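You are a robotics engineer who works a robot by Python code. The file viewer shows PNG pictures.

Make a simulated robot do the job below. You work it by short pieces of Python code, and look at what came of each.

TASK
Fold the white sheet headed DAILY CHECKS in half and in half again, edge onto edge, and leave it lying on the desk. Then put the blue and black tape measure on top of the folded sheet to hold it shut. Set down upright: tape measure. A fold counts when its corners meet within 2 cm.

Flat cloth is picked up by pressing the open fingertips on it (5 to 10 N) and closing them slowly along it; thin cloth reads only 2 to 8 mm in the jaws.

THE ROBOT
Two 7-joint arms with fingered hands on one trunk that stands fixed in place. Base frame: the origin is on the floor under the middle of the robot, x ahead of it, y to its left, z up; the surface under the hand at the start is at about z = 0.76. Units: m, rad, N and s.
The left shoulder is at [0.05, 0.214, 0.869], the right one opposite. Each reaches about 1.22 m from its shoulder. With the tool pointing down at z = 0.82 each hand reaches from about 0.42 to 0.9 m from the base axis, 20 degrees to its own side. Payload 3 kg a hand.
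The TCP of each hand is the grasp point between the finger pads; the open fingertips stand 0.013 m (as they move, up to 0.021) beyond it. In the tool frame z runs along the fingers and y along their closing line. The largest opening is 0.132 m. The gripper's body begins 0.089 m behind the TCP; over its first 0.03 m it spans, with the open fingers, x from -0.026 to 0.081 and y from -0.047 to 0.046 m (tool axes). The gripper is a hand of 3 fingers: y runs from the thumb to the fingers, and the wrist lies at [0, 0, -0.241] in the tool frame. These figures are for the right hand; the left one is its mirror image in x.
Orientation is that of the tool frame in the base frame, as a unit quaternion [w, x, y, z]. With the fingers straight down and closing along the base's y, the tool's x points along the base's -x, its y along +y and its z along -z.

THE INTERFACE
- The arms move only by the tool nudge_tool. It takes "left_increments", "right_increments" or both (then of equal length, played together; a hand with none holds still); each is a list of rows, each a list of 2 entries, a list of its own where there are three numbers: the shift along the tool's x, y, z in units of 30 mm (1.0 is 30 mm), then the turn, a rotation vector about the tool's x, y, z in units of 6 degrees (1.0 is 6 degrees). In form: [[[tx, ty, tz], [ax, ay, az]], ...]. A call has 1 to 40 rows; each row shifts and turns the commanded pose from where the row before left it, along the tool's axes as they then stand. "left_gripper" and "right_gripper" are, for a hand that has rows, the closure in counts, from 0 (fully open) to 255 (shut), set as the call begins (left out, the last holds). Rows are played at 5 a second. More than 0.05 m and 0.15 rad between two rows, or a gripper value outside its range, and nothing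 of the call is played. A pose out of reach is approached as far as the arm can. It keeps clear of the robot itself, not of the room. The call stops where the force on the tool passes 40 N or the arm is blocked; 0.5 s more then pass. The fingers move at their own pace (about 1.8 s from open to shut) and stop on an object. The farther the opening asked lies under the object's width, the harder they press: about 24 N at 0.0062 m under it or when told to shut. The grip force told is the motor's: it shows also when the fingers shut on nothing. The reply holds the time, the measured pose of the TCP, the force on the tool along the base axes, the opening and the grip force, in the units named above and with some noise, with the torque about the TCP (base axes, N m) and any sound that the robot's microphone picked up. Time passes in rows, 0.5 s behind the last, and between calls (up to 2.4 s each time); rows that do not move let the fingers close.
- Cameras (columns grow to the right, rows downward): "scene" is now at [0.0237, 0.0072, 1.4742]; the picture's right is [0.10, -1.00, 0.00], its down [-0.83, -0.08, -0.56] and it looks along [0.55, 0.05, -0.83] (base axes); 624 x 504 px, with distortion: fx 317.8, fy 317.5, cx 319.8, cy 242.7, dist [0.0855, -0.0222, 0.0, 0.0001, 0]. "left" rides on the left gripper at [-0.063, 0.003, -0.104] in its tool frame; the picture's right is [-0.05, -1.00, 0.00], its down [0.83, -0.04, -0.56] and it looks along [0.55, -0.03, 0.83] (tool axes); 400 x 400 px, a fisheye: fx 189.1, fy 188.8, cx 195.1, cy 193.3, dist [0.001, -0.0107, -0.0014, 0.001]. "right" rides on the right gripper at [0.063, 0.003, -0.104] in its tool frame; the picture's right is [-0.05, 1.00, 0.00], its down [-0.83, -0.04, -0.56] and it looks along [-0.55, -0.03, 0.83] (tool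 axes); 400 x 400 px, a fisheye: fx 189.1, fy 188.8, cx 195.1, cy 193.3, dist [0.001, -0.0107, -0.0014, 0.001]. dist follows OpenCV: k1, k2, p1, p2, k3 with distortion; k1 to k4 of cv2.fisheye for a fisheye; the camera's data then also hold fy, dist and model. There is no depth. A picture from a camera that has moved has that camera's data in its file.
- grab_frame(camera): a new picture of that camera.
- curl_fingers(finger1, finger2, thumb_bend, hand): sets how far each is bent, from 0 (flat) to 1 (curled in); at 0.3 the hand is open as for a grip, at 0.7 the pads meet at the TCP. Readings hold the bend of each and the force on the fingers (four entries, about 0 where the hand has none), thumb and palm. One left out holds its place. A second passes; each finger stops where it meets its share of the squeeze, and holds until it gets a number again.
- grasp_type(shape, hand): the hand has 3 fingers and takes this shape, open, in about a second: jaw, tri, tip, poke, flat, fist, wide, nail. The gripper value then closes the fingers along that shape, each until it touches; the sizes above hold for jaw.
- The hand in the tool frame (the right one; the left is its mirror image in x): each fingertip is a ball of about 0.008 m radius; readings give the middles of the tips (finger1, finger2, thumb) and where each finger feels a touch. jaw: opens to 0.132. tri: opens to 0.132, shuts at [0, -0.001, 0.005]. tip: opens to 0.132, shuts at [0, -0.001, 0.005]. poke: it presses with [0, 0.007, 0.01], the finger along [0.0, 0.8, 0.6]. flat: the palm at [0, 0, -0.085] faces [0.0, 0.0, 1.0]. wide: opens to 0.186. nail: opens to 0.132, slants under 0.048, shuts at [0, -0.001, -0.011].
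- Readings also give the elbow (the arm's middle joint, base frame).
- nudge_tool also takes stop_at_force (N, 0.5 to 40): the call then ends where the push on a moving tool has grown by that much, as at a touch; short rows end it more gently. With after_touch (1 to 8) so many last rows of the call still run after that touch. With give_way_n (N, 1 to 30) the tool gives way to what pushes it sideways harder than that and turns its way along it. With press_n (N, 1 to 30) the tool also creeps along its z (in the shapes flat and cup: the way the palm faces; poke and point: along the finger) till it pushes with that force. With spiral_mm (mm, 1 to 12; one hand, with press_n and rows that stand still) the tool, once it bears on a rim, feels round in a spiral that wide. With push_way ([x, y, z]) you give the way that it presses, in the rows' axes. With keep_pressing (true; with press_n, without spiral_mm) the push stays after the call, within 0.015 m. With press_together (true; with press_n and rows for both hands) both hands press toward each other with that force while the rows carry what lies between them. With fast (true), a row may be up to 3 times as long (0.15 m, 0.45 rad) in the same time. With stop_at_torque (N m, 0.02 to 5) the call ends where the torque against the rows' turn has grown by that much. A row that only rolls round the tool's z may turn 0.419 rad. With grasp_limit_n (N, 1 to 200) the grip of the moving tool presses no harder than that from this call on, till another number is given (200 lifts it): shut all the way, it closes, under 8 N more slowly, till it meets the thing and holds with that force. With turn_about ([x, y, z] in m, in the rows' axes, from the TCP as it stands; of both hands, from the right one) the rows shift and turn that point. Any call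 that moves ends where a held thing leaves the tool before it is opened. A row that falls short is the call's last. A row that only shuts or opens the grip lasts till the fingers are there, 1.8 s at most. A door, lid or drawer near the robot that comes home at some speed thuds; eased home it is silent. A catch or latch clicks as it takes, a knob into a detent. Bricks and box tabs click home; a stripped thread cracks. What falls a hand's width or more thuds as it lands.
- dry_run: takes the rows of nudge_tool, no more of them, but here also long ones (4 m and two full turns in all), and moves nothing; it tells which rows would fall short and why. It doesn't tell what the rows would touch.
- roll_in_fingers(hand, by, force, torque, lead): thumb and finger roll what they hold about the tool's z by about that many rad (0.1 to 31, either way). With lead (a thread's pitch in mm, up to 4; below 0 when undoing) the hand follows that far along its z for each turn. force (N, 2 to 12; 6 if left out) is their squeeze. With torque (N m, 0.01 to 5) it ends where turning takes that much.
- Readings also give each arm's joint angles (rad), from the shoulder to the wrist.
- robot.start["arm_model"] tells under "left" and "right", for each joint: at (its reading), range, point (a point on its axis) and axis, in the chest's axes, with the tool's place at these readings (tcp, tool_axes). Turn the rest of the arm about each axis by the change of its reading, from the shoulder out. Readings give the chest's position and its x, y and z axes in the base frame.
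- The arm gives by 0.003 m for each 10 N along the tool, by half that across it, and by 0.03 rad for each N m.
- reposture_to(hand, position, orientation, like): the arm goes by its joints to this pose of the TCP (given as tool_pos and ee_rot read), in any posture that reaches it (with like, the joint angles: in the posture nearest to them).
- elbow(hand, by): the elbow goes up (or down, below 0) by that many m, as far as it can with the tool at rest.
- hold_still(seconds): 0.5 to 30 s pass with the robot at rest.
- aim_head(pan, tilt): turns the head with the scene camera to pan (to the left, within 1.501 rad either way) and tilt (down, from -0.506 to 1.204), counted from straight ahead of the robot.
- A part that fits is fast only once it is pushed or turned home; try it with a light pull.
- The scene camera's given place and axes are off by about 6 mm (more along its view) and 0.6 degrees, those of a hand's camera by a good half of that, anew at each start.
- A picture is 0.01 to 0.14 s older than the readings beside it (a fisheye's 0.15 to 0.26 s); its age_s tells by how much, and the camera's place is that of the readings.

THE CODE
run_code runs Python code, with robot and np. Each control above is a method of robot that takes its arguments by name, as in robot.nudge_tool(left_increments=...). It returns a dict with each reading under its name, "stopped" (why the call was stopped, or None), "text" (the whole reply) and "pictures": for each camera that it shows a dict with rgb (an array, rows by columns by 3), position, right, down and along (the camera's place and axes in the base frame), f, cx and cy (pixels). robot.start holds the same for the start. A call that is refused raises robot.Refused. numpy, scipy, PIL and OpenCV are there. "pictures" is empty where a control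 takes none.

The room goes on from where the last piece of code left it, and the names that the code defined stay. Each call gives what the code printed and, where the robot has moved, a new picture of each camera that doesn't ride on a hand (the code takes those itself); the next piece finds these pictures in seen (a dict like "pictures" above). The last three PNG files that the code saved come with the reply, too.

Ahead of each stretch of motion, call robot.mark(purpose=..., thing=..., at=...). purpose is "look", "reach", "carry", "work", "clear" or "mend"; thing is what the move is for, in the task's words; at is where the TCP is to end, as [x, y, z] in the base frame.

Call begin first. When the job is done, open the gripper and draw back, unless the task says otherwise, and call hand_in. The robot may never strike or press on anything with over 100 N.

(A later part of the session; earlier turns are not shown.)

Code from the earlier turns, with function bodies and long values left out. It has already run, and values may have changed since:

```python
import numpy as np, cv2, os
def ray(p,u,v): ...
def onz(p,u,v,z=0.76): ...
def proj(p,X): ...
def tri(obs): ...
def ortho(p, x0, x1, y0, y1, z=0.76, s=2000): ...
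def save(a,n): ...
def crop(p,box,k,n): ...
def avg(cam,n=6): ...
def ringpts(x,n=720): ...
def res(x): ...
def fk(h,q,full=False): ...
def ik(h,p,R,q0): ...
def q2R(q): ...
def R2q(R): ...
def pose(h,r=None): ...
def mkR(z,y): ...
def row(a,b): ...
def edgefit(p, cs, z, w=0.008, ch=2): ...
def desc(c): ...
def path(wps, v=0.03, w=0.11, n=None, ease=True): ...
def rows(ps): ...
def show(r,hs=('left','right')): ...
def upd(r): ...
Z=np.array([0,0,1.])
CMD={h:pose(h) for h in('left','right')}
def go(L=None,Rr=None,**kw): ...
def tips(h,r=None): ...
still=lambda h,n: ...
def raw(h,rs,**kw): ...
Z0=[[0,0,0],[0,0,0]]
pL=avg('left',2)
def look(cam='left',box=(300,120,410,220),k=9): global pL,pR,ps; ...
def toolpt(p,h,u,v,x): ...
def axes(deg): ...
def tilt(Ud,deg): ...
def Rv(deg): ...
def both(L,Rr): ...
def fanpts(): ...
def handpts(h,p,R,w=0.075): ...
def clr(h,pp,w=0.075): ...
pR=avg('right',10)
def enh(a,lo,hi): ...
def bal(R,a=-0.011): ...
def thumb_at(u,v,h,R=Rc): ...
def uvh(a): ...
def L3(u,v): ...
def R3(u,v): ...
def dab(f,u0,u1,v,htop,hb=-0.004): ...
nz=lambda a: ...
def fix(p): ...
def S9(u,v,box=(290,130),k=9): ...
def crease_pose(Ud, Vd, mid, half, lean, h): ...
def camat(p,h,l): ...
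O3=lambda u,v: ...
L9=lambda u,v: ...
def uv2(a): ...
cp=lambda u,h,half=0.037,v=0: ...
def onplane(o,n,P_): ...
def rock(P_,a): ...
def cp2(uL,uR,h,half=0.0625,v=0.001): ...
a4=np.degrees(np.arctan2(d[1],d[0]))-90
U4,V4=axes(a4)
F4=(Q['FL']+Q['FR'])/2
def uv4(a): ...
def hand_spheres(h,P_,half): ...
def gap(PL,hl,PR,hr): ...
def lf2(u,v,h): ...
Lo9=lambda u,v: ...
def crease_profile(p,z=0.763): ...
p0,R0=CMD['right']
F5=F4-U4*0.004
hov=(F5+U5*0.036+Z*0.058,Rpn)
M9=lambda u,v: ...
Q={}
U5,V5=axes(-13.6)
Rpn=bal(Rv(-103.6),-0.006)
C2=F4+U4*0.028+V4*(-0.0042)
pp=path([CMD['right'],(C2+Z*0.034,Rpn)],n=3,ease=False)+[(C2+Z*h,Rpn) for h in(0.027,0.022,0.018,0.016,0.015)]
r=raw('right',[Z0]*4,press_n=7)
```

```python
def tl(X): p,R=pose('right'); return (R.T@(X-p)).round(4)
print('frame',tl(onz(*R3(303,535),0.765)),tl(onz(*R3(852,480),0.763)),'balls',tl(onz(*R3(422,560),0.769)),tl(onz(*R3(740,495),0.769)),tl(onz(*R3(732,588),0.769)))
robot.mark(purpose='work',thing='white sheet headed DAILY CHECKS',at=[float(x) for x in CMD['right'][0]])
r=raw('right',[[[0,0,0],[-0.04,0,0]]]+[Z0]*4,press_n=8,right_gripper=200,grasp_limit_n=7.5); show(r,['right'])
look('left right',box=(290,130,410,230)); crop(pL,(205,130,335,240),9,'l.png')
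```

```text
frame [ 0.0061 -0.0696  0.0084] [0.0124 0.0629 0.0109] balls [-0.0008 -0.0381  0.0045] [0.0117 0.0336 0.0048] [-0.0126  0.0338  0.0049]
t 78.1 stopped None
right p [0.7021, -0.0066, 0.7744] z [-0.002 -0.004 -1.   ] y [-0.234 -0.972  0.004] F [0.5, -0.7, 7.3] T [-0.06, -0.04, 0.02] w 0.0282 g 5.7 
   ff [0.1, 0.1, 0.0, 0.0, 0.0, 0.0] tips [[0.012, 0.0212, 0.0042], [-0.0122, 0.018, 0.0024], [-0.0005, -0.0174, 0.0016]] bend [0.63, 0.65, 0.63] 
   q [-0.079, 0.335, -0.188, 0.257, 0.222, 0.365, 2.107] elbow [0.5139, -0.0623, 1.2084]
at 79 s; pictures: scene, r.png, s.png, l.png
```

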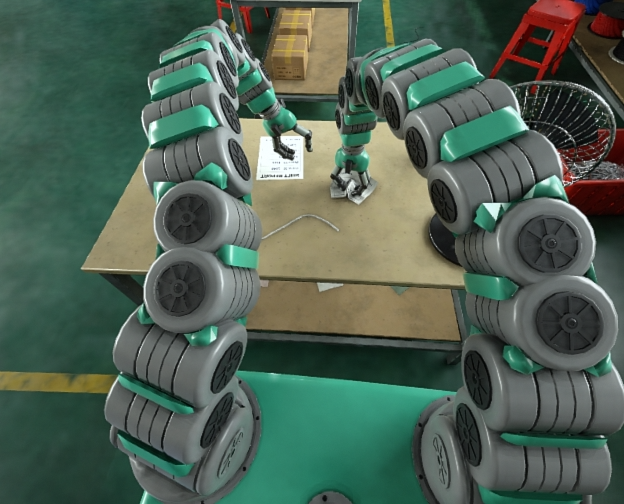

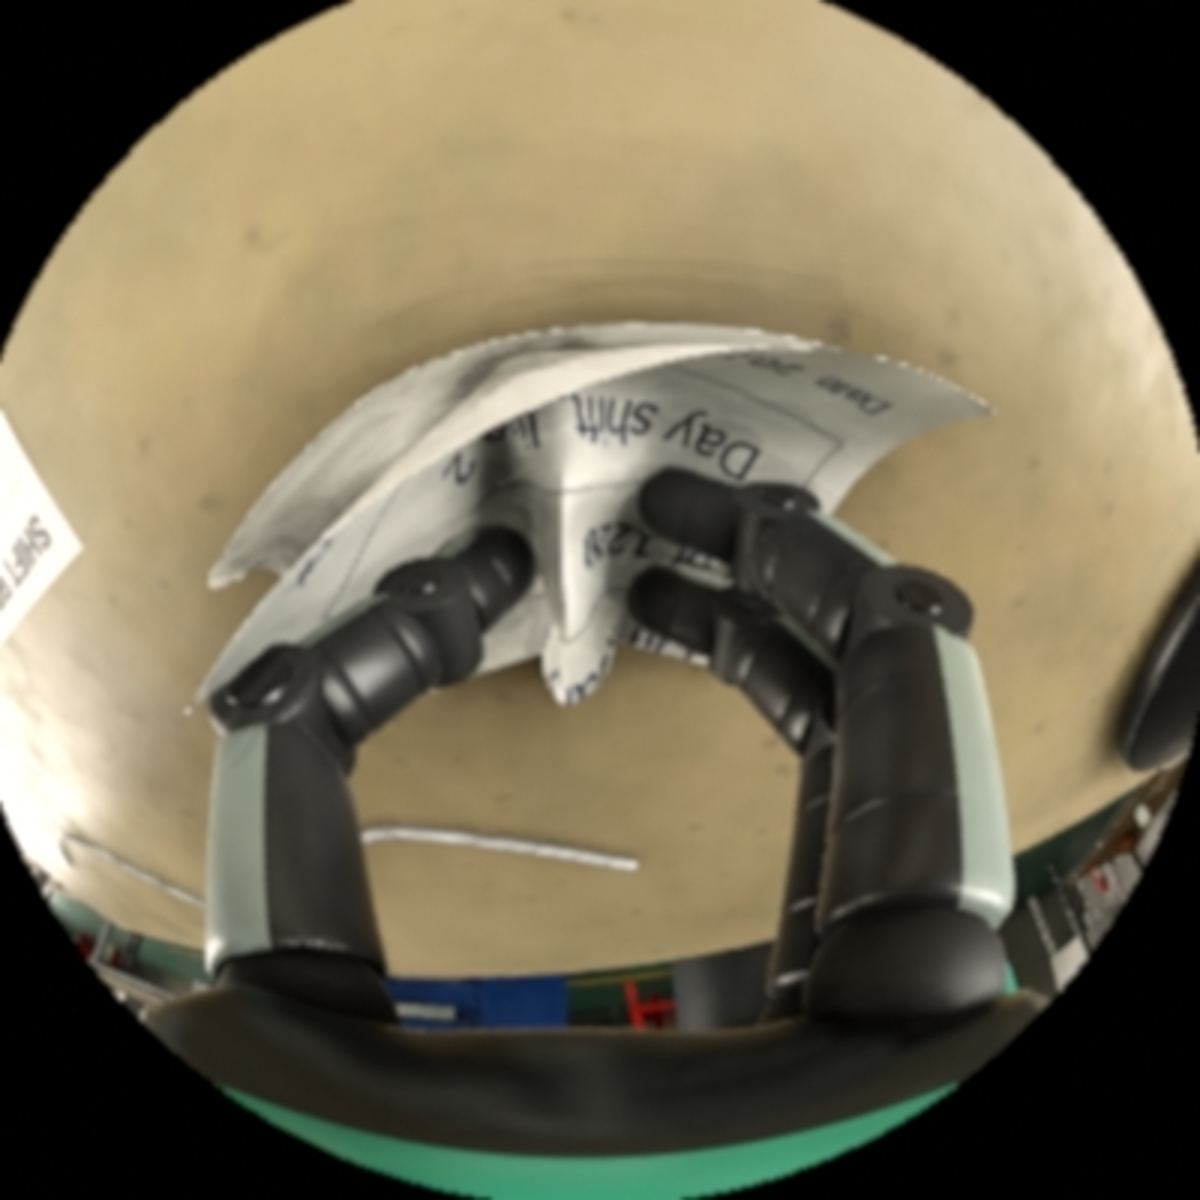

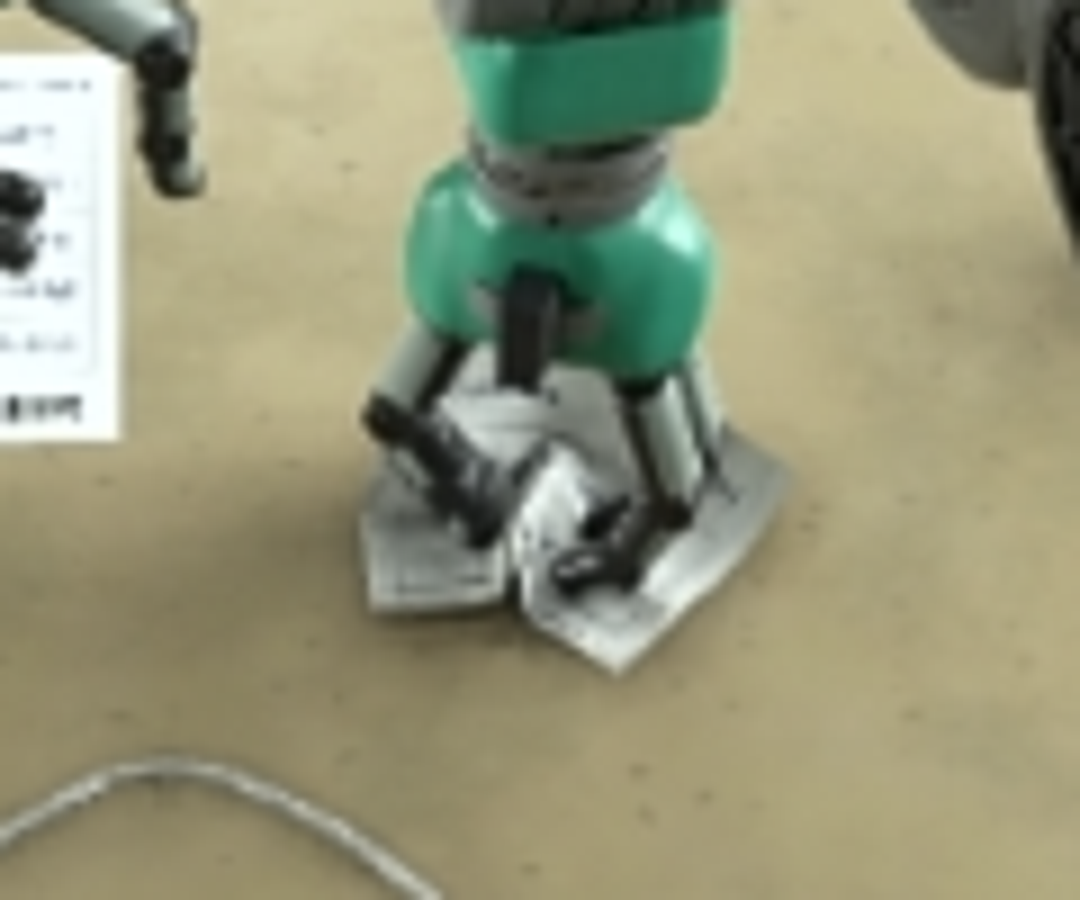

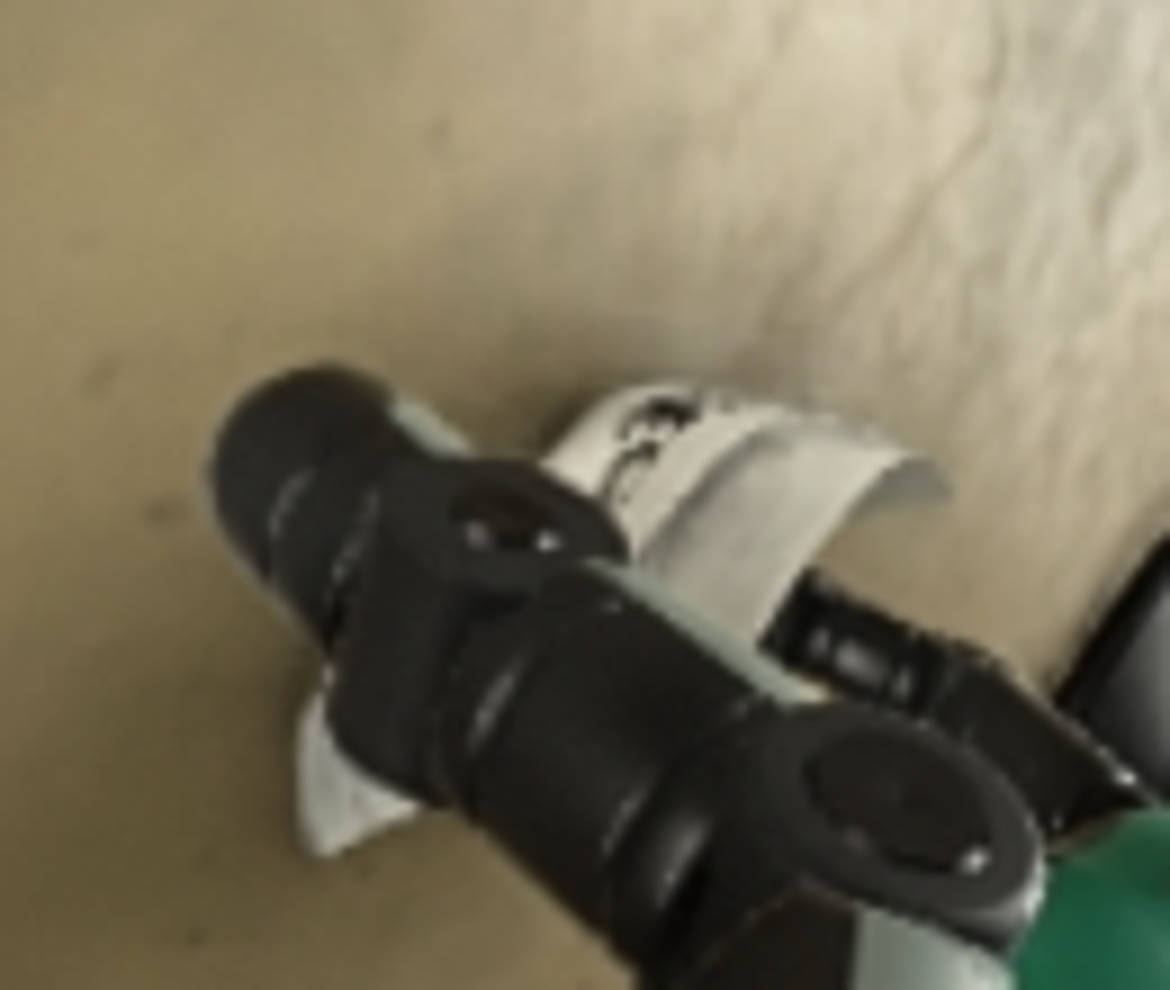

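```python
robot.mark(purpose='mend',thing='white sheet headed DAILY CHECKS',at=[float(x) for x in CMD['right'][0]])
r=raw('right',[Z0]*5,press_n=8,right_gripper=148); show(r,['right'])
look('left right',box=(290,130,410,230)); crop(pL,(205,130,335,240),9,'l.png')
```

```text
t 80.3 stopped None
right p [0.701, -0.0068, 0.7735] z [ 0.001 -0.008 -1.   ] y [-0.236 -0.972  0.008] F [-0.5, -0.4, 7.1] T [-0.06, -0.01, -0.01] w 0.0471 g 3.0 
   ff [0.0, 0.1, 0.0, 0.0, 0.1, 0.0] tips [[0.0129, 0.0333, 0.0047], [-0.0122, 0.0304, 0.0042], [-0.0002, -0.0297, 0.0032]] bend [0.55, 0.57, 0.56] 
   q [-0.077, 0.335, -0.19, 0.257, 0.218, 0.365, 2.11] elbow [0.5075, -0.0685, 1.2068]
at 80 s; pictures: scene, r.png, s.png, l.png
```

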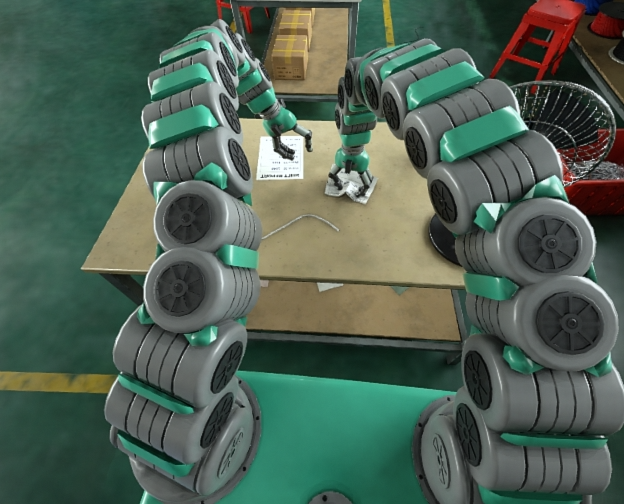

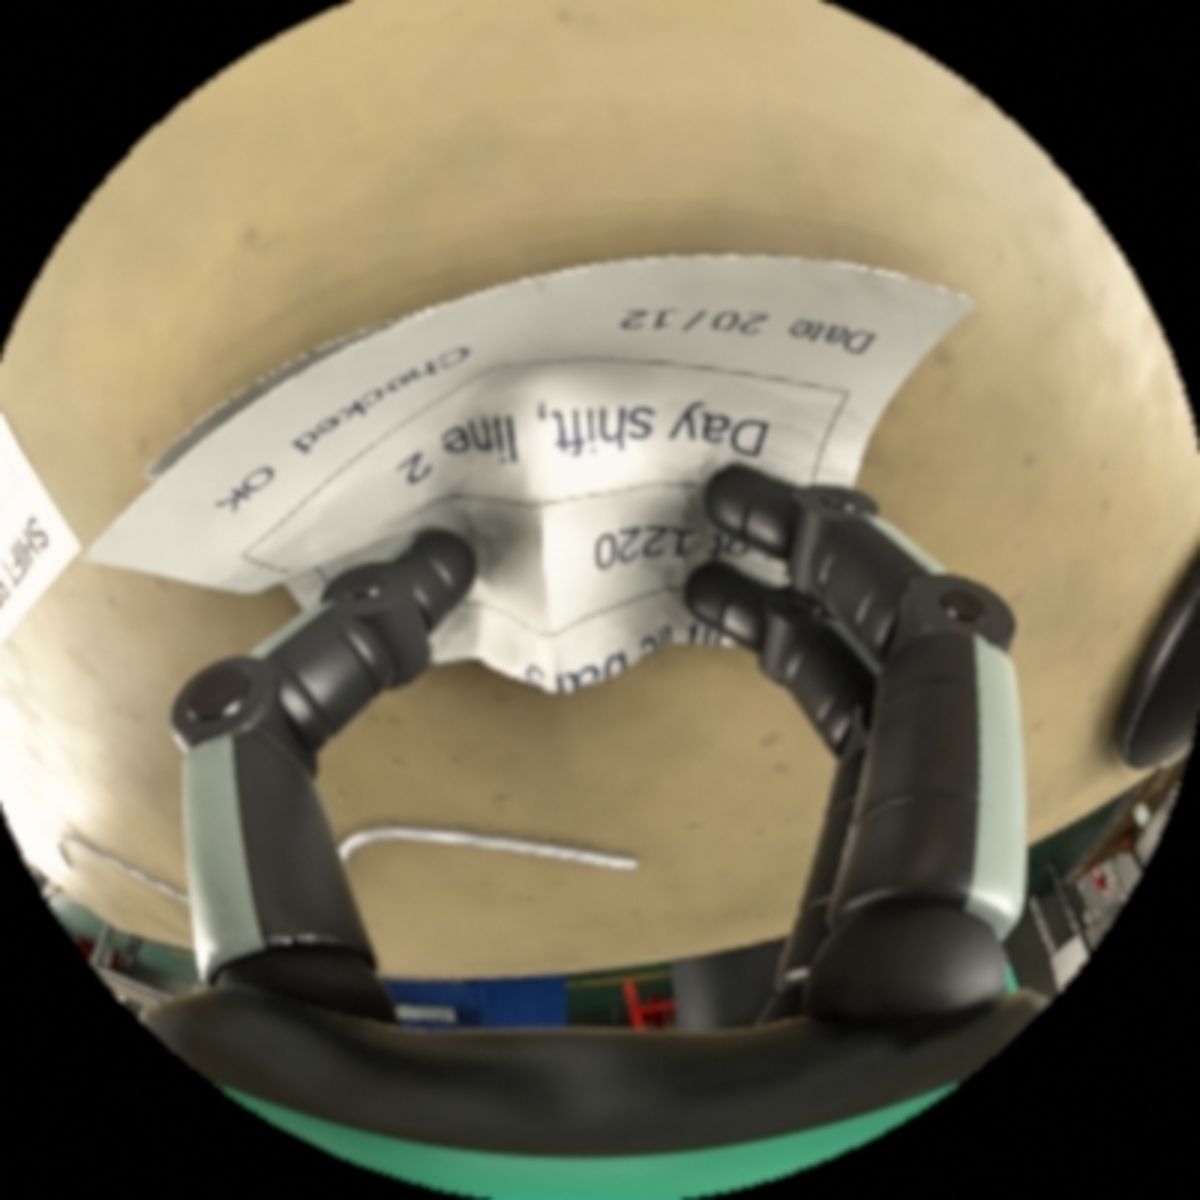

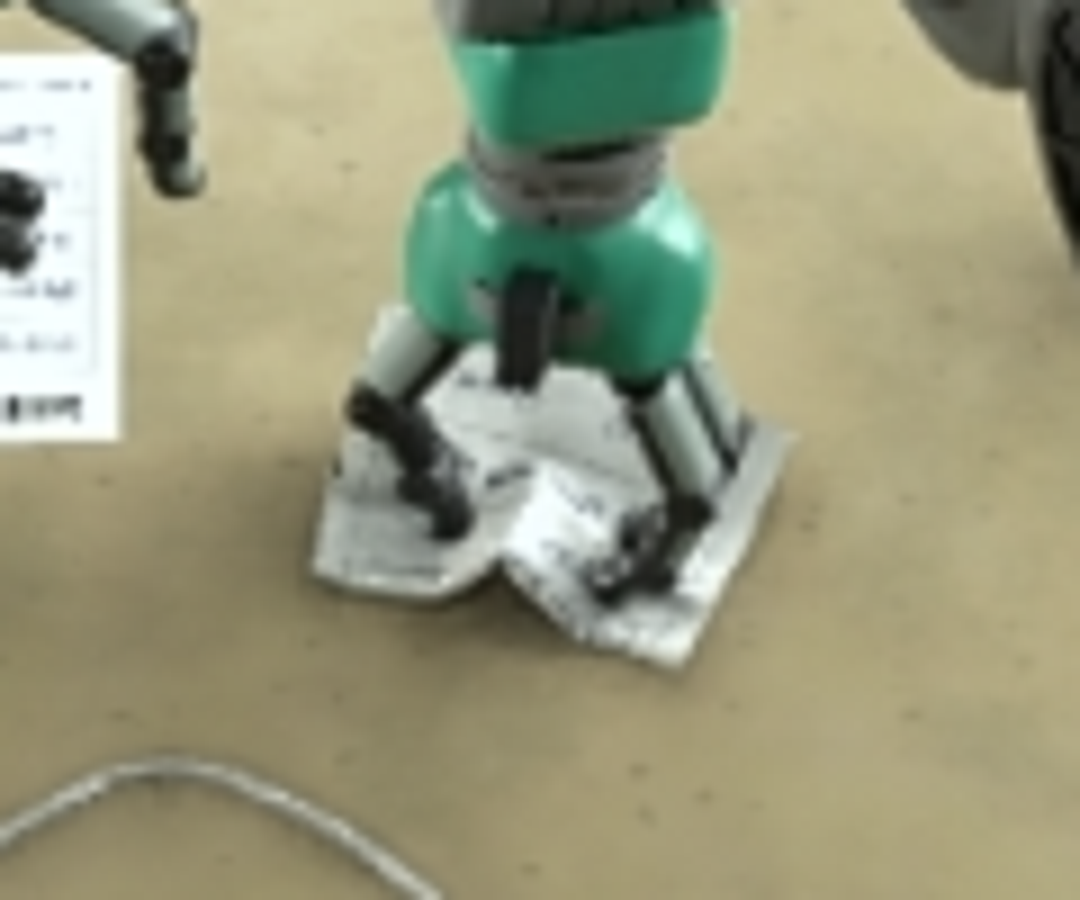

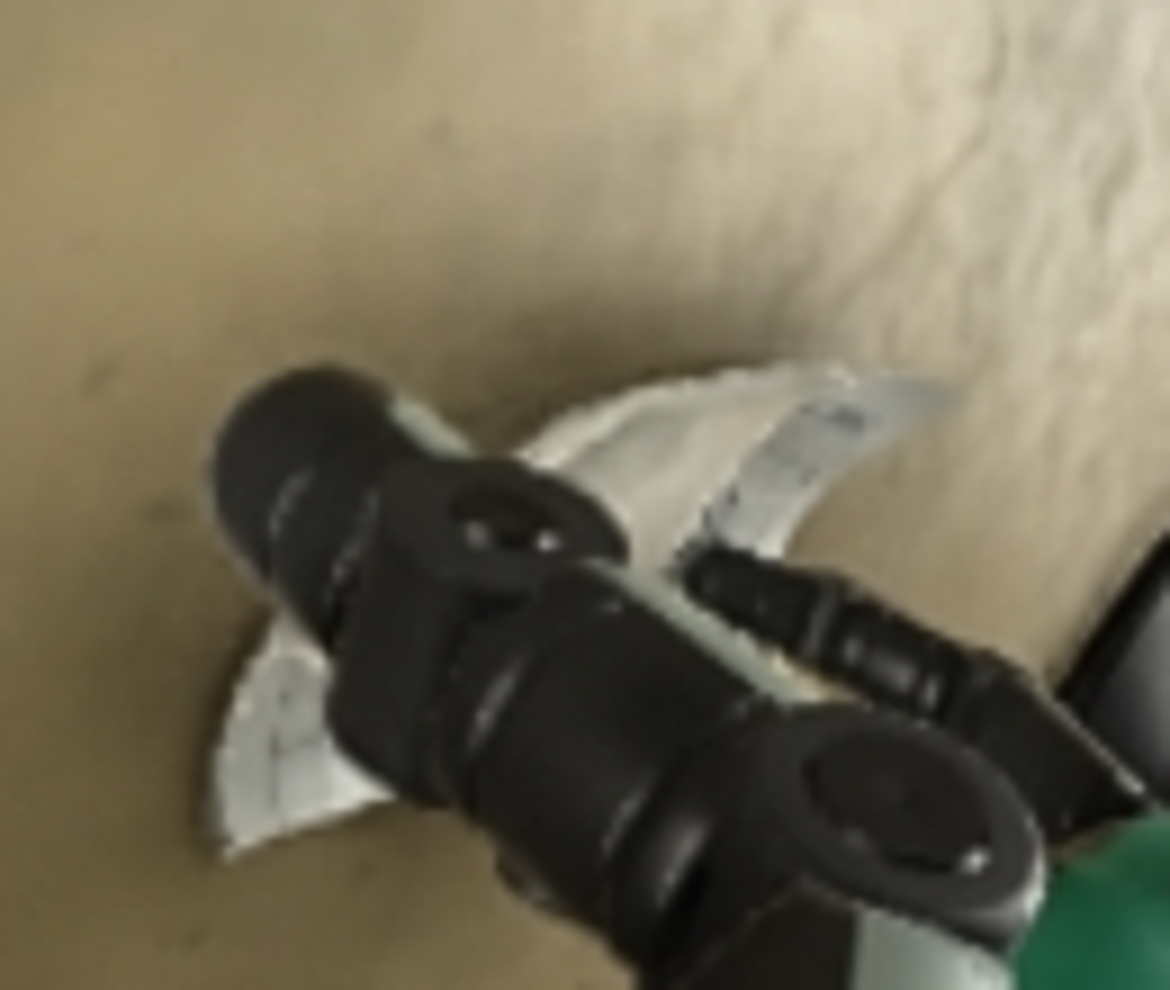

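```python
r=raw('right',[Z0]*5,press_n=8,right_gripper=112); show(r,['right'])
look('left right',box=(290,130,410,230)); crop(pL,(205,130,335,240),9,'l.png')
```

```text
t 82.6 stopped None
right p [0.7011, -0.0072, 0.7733] z [ 0.001 -0.006 -1.   ] y [-0.236 -0.972  0.006] F [-0.2, -0.8, 7.2] T [-0.1, 0.0, -0.04] w 0.0619 g 2.0 
   ff [0.1, 0.1, 0.0, 0.0, 0.1, 0.0] tips [[0.0113, 0.0429, 0.0048], [-0.0125, 0.0363, 0.0042], [0.0, -0.0388, 0.0039]] bend [0.49, 0.53, 0.51] 
   q [-0.077, 0.335, -0.19, 0.257, 0.218, 0.365, 2.108] elbow [0.5059, -0.0641, 1.2095]
at 83 s; pictures: scene, r.png, s.png, l.png
```

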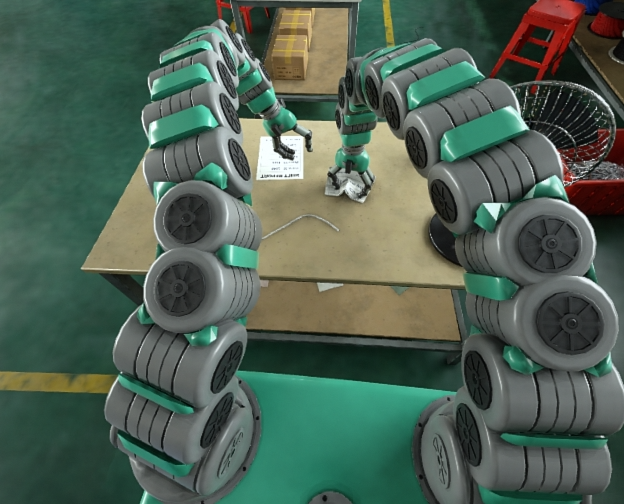

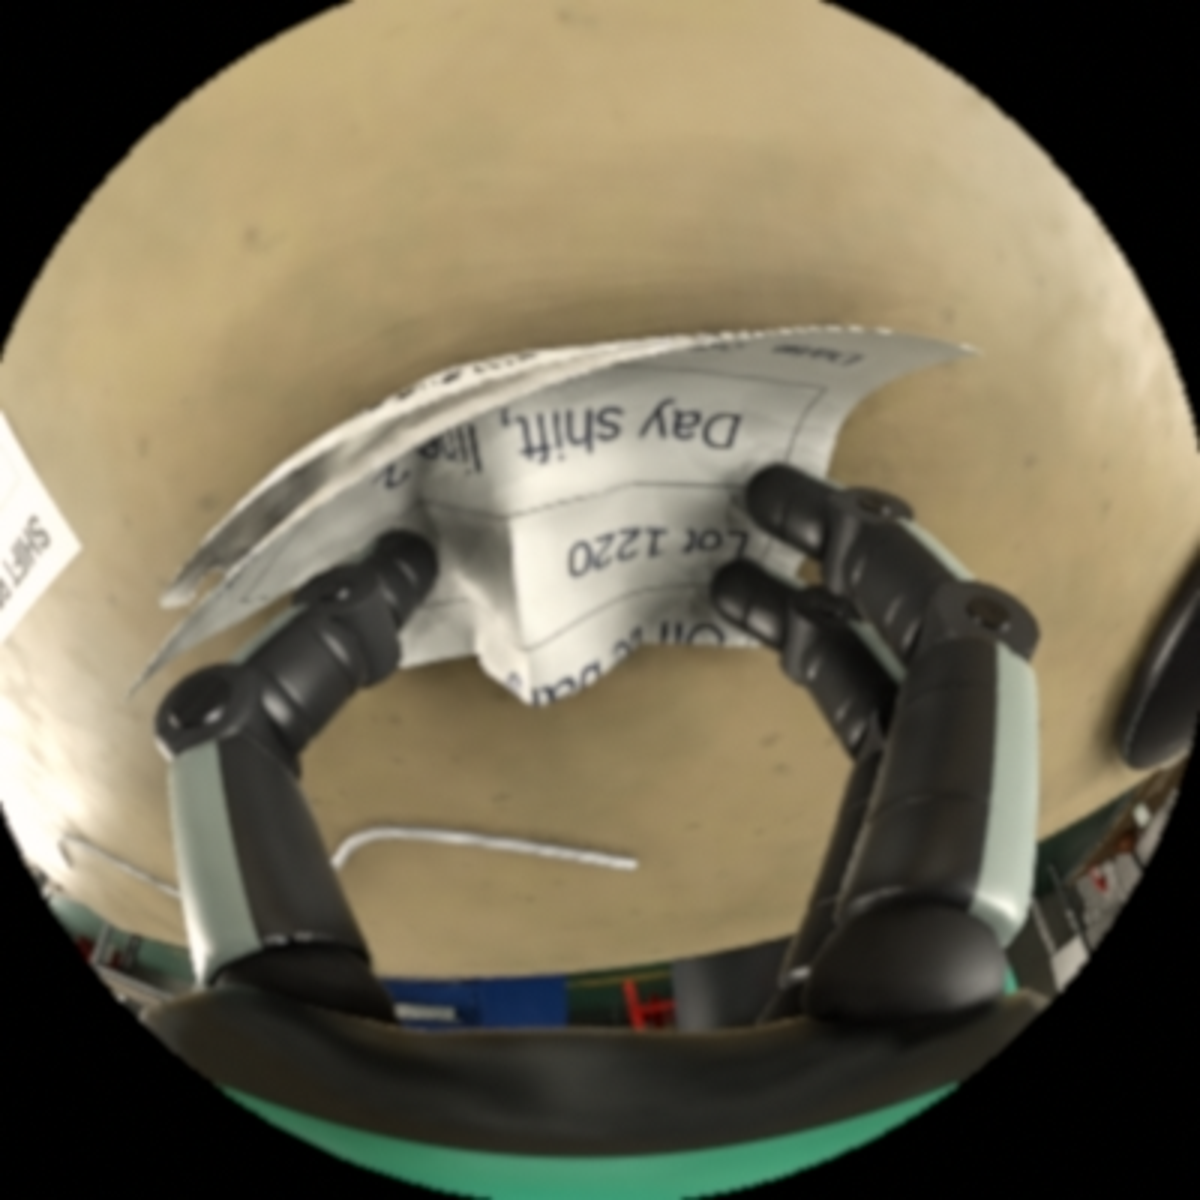

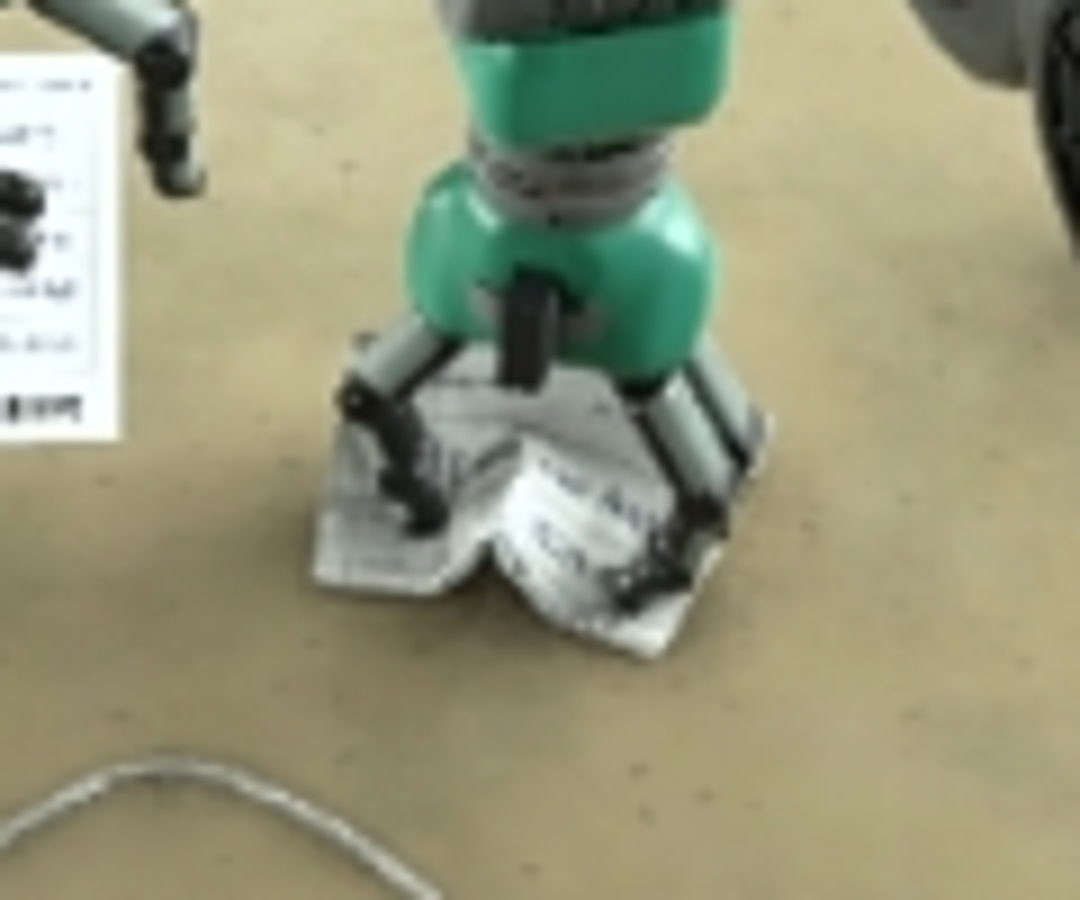

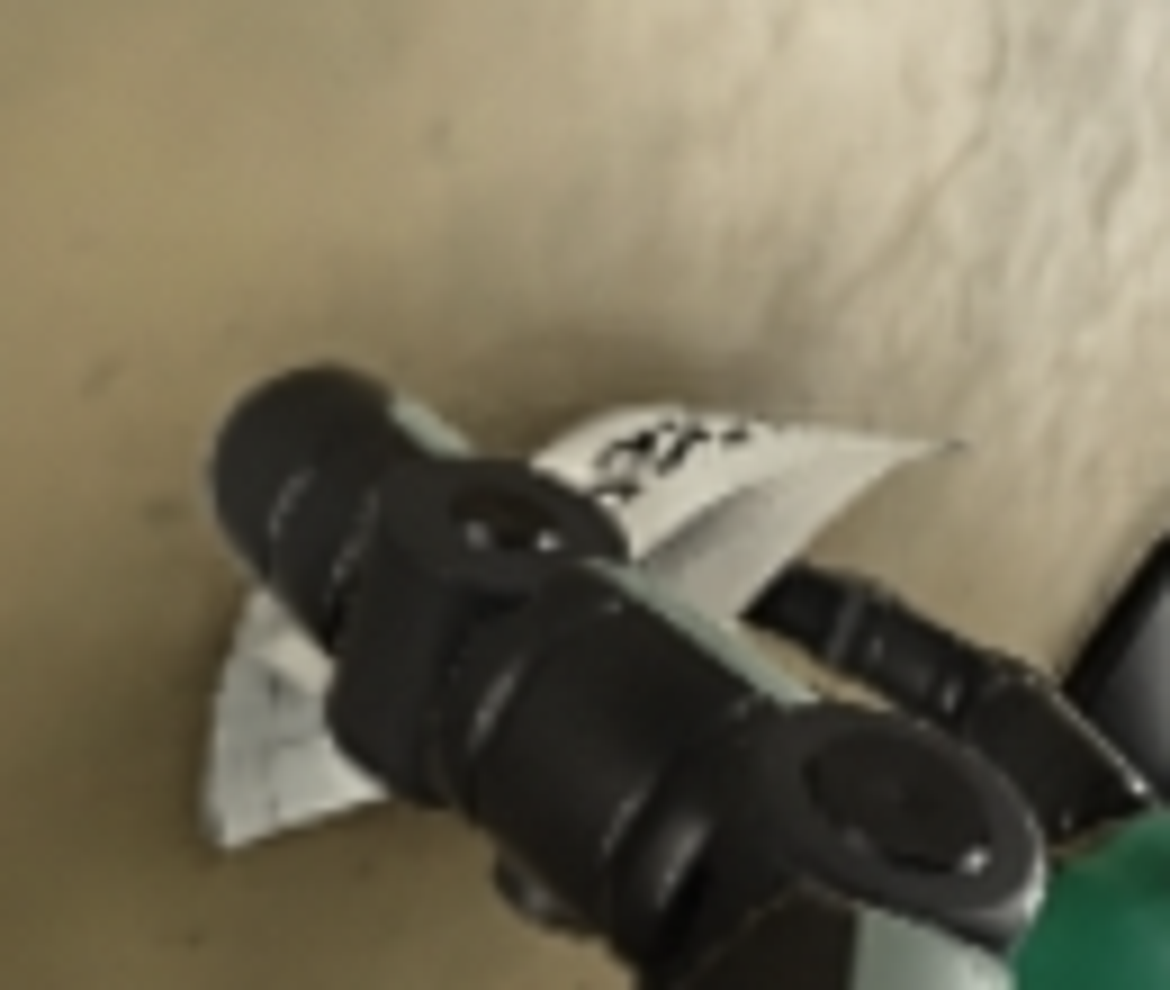

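```python
p0,R0=pose('right'); CMD['right']=(p0,R0)
robot.mark(purpose='mend',thing='white sheet headed DAILY CHECKS',at=[float(x) for x in p0+Z*0.08])
r=go(Rr=[CMD['right'],(p0+Z*0.003,R0),(p0+Z*0.008,R0)]+path([(p0+Z*0.016-U5*0.002,R0),(p0+Z*0.045-U5*0.008,R0),(p0+Z*0.085+U5*0.005,R0)],v=0.018,ease=False)); show(r,['right'])
look('left right',box=(290,130,410,230)); crop(pL,(205,130,335,240),9,'l.png')
```

```text
t 84.8 stopped None
right p [0.7076, -0.0057, 0.8553] z [-0.002 -0.004 -1.   ] y [-0.236 -0.972  0.004] F [0.3, 1.1, -0.6] T [-0.03, -0.03, 0.01] w 0.0746 g 0.0 
   ff [0.0, 0.0, 0.0, 0.0, 0.0, 0.1] tips [[0.012, 0.0444, 0.0054], [-0.012, 0.0449, 0.0051], [0.0002, -0.0461, 0.0039]] bend [0.48, 0.48, 0.48] 
   q [-0.075, 0.309, -0.176, 0.227, 0.213, 0.428, 2.108] elbow [0.492, -0.0705, 1.2538]
at 85 s; pictures: scene, r.png, s.png, l.png
```

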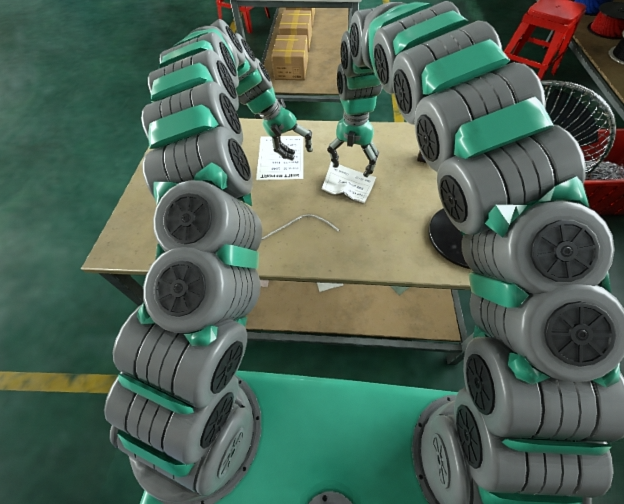

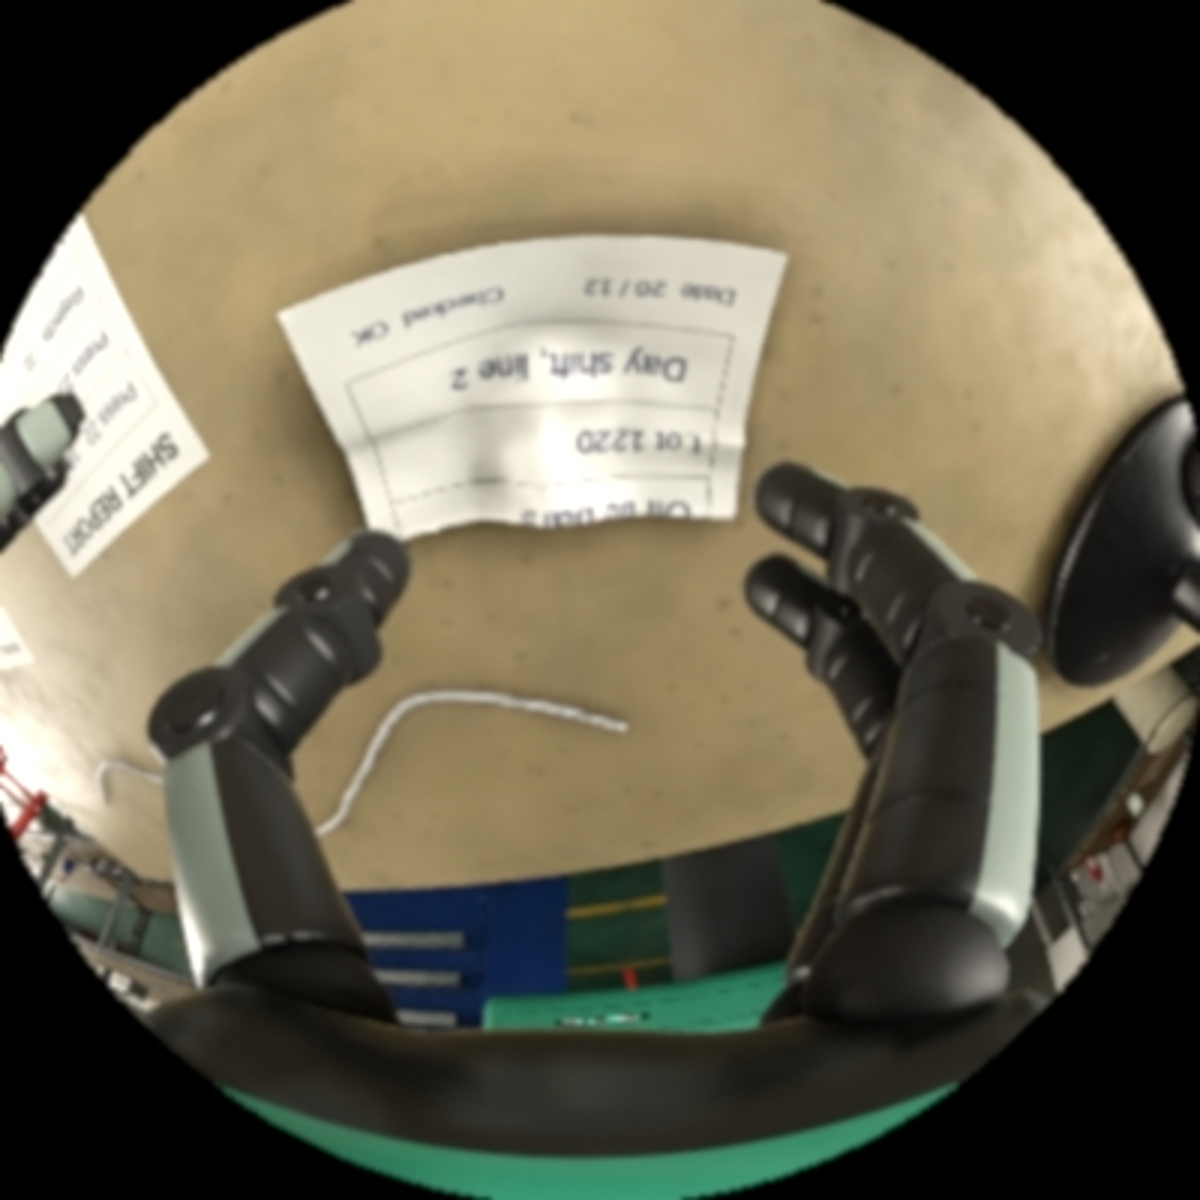

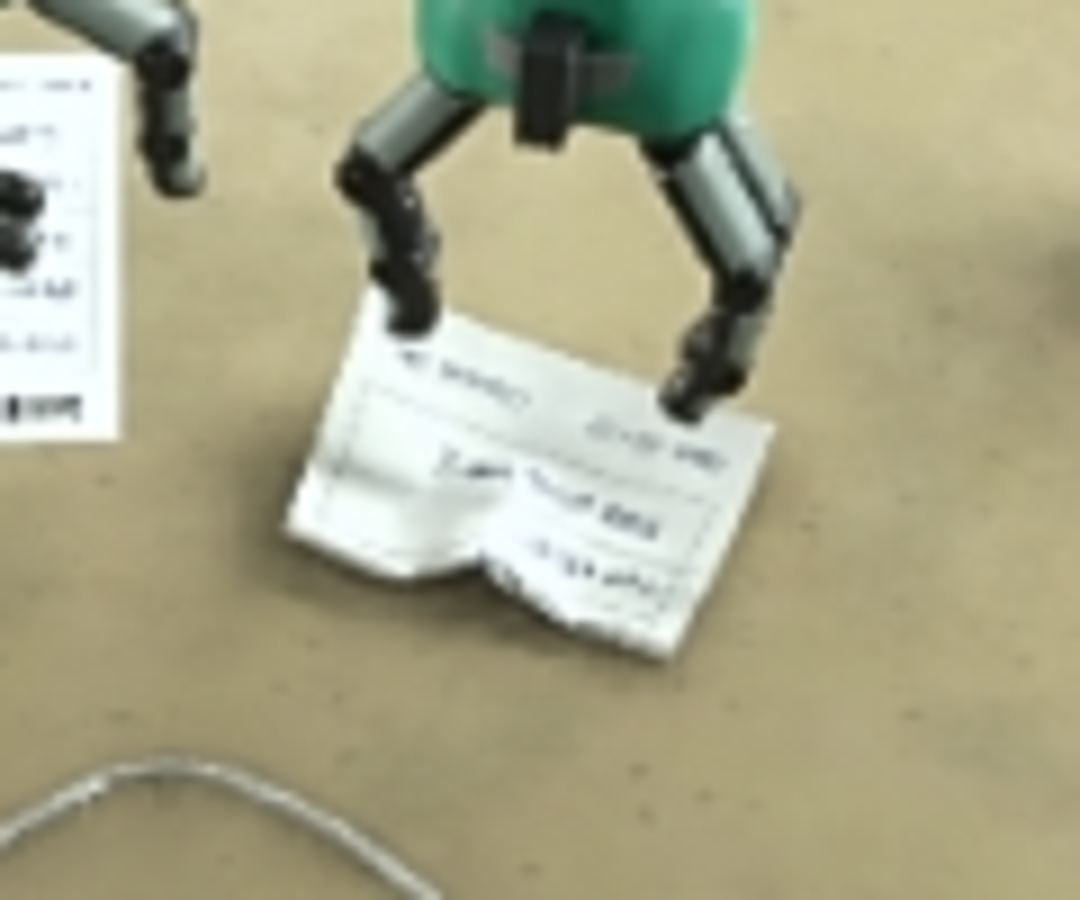

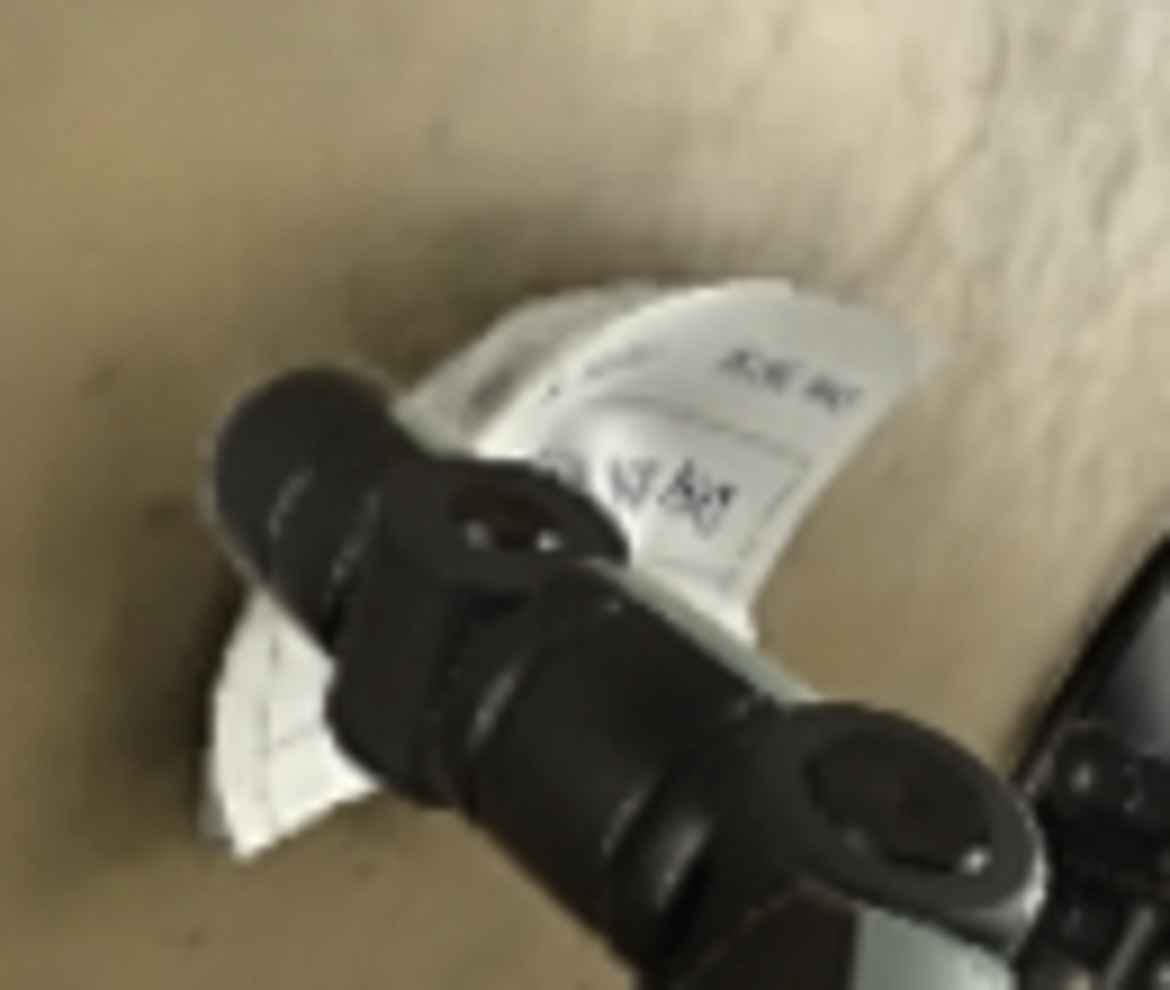

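```python
Q={}
for nm,obs in dict(TL=[R3(277,313),S9(368,283)],TR=[R3(789,255),S9(777,427),M9(942,350)],FR=[R3(736,519),S9(672,660)],FL=[S9(283,527),M9(238,857)],cl=[R3(347,383),S9(366,383)],cr=[R3(735,335),S9(710,500),M9(808,462)],kl=[R3(372,444),S9(338,468)],kr=[R3(716,410),M9(737,579)],peak=[R3(548,529),S9(485,560)],ll=[R3(393,499),M9(272,745)]).items():
    X,e=tri(obs);Q[nm]=X;print(nm,X.round(4),uv4(X),e)
for a_,b_ in(('TL','TR'),('cl','cr'),('kl','kr'),('FL','FR')):
    d=Q[a_]-Q[b_]; print(a_,np.linalg.norm(d).round(4),(np.degrees(np.arctan2(d[1],d[0]))-90).round(1),uv4((Q[a_]+Q[b_])/2))
```

```text
TL [0.7837 0.0614 0.8033] [0.0847 0.0861 0.0433] [0.0026 0.0026]
TR [ 0.7523 -0.0842  0.7777] [ 0.098  -0.0623  0.0177] [0.0014 0.0011 0.0005]
FR [ 0.656  -0.0521  0.7646] [-0.0035 -0.0602  0.0046] [0. 0.]
FL [0.6937 0.0765 0.7764] [-0.0057  0.0738  0.0164] [0.0032 0.0032]
cl [0.7538 0.0587 0.7852] [0.0569 0.0746 0.0252] [0.0019 0.0019]
cr [ 0.7276 -0.0636  0.7659] [ 0.0683 -0.0499  0.0059] [0.0011 0.001  0.0003]
kl [0.728  0.0662 0.7704] [0.03   0.0741 0.0104] [0.0025 0.0025]
kr [ 0.7024 -0.0533  0.7626] [ 0.0412 -0.0476  0.0026] [0.0013 0.0013]
peak [0.6801 0.0138 0.7804] [-0.      0.0098  0.0204] [0.0025 0.0025]
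ll [0.7086 0.0677 0.7743] [0.0111 0.0698 0.0143] [0.0018 0.0018]
TL 0.1511 -12.2 [0.0913 0.0119 0.0305]
cl 0.1265 -12.1 [0.0626 0.0123 0.0156]
kl 0.1225 -12.1 [0.0356 0.0132 0.0065]
FL 0.1345 -16.4 [-0.0046  0.0068  0.0105]
at 85 s; pictures: none, as the robot has not moved
```

```python
CMD['right']=pose('right')
Rpn=bal(Rv(-102.5),-0.008); C2=F4+U4*0.073+V4*0.0105
robot.mark(purpose='mend',thing='white sheet headed DAILY CHECKS',at=[float(x) for x in C2+Z*0.015])
pp=path([CMD['right'],(C2+Z*0.062-U4*0.004,Rpn)],n=4,ease=False)+[(C2+Z*h-U4*d,Rpn) for h,d in((0.050,0.004),(0.040,0.003),(0.032,0.002),(0.025,0.001),(0.020,0),(0.017,0),(0.015,0))]
r=go(Rr=pp,right_gripper=140); show(r,['right'])
r=raw('right',[Z0]*3,press_n=7); show(r,['right']); print([uv4(t) for t in tips('right')])
look('left right',box=(290,130,410,230)); crop(pL,(205,130,335,240),9,'l.png')
```

```text
t 87.3 stopped None
right p [0.7488, -0.0092, 0.7748] z [-0.005 -0.008 -1.   ] y [-0.221 -0.975  0.008] F [-1.3, 0.0, 0.3] T [0.0, -0.02, 0.0] w 0.0595 g 0.1 
   ff [0.0, 0.0, 0.0, 0.0, 0.2, 0.1] tips [[0.0118, 0.0371, 0.0055], [-0.012, 0.0379, 0.0045], [-0.0005, -0.0389, 0.0037]] bend [0.52, 0.52, 0.52] 
   q [-0.047, 0.384, -0.176, 0.175, 0.143, 0.424, 2.121] elbow [0.536, -0.0794, 1.1783]
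t 88.1 stopped None
right p [0.7488, -0.0091, 0.7737] z [-0.003 -0.008 -1.   ] y [-0.221 -0.975  0.008] F [0.6, 0.2, 7.5] T [0.01, 0.06, -0.01] w 0.0592 g 0.0 
   ff [0.0, 0.1, 0.1, 0.0, 0.0, 0.1] tips [[0.0121, 0.0378, 0.0046], [-0.012, 0.0379, 0.0045], [-0.0005, -0.0389, 0.0037]] bend [0.52, 0.52, 0.52] 
   q [-0.047, 0.384, -0.176, 0.176, 0.141, 0.424, 2.121] elbow [0.5399, -0.0811, 1.1787]
[array([ 0.0874, -0.0284,  0.0094]), array([ 0.0634, -0.0304,  0.0095]), array([0.0687, 0.0471, 0.0097])]
at 88 s; pictures: scene, r.png, s.png, l.png
```

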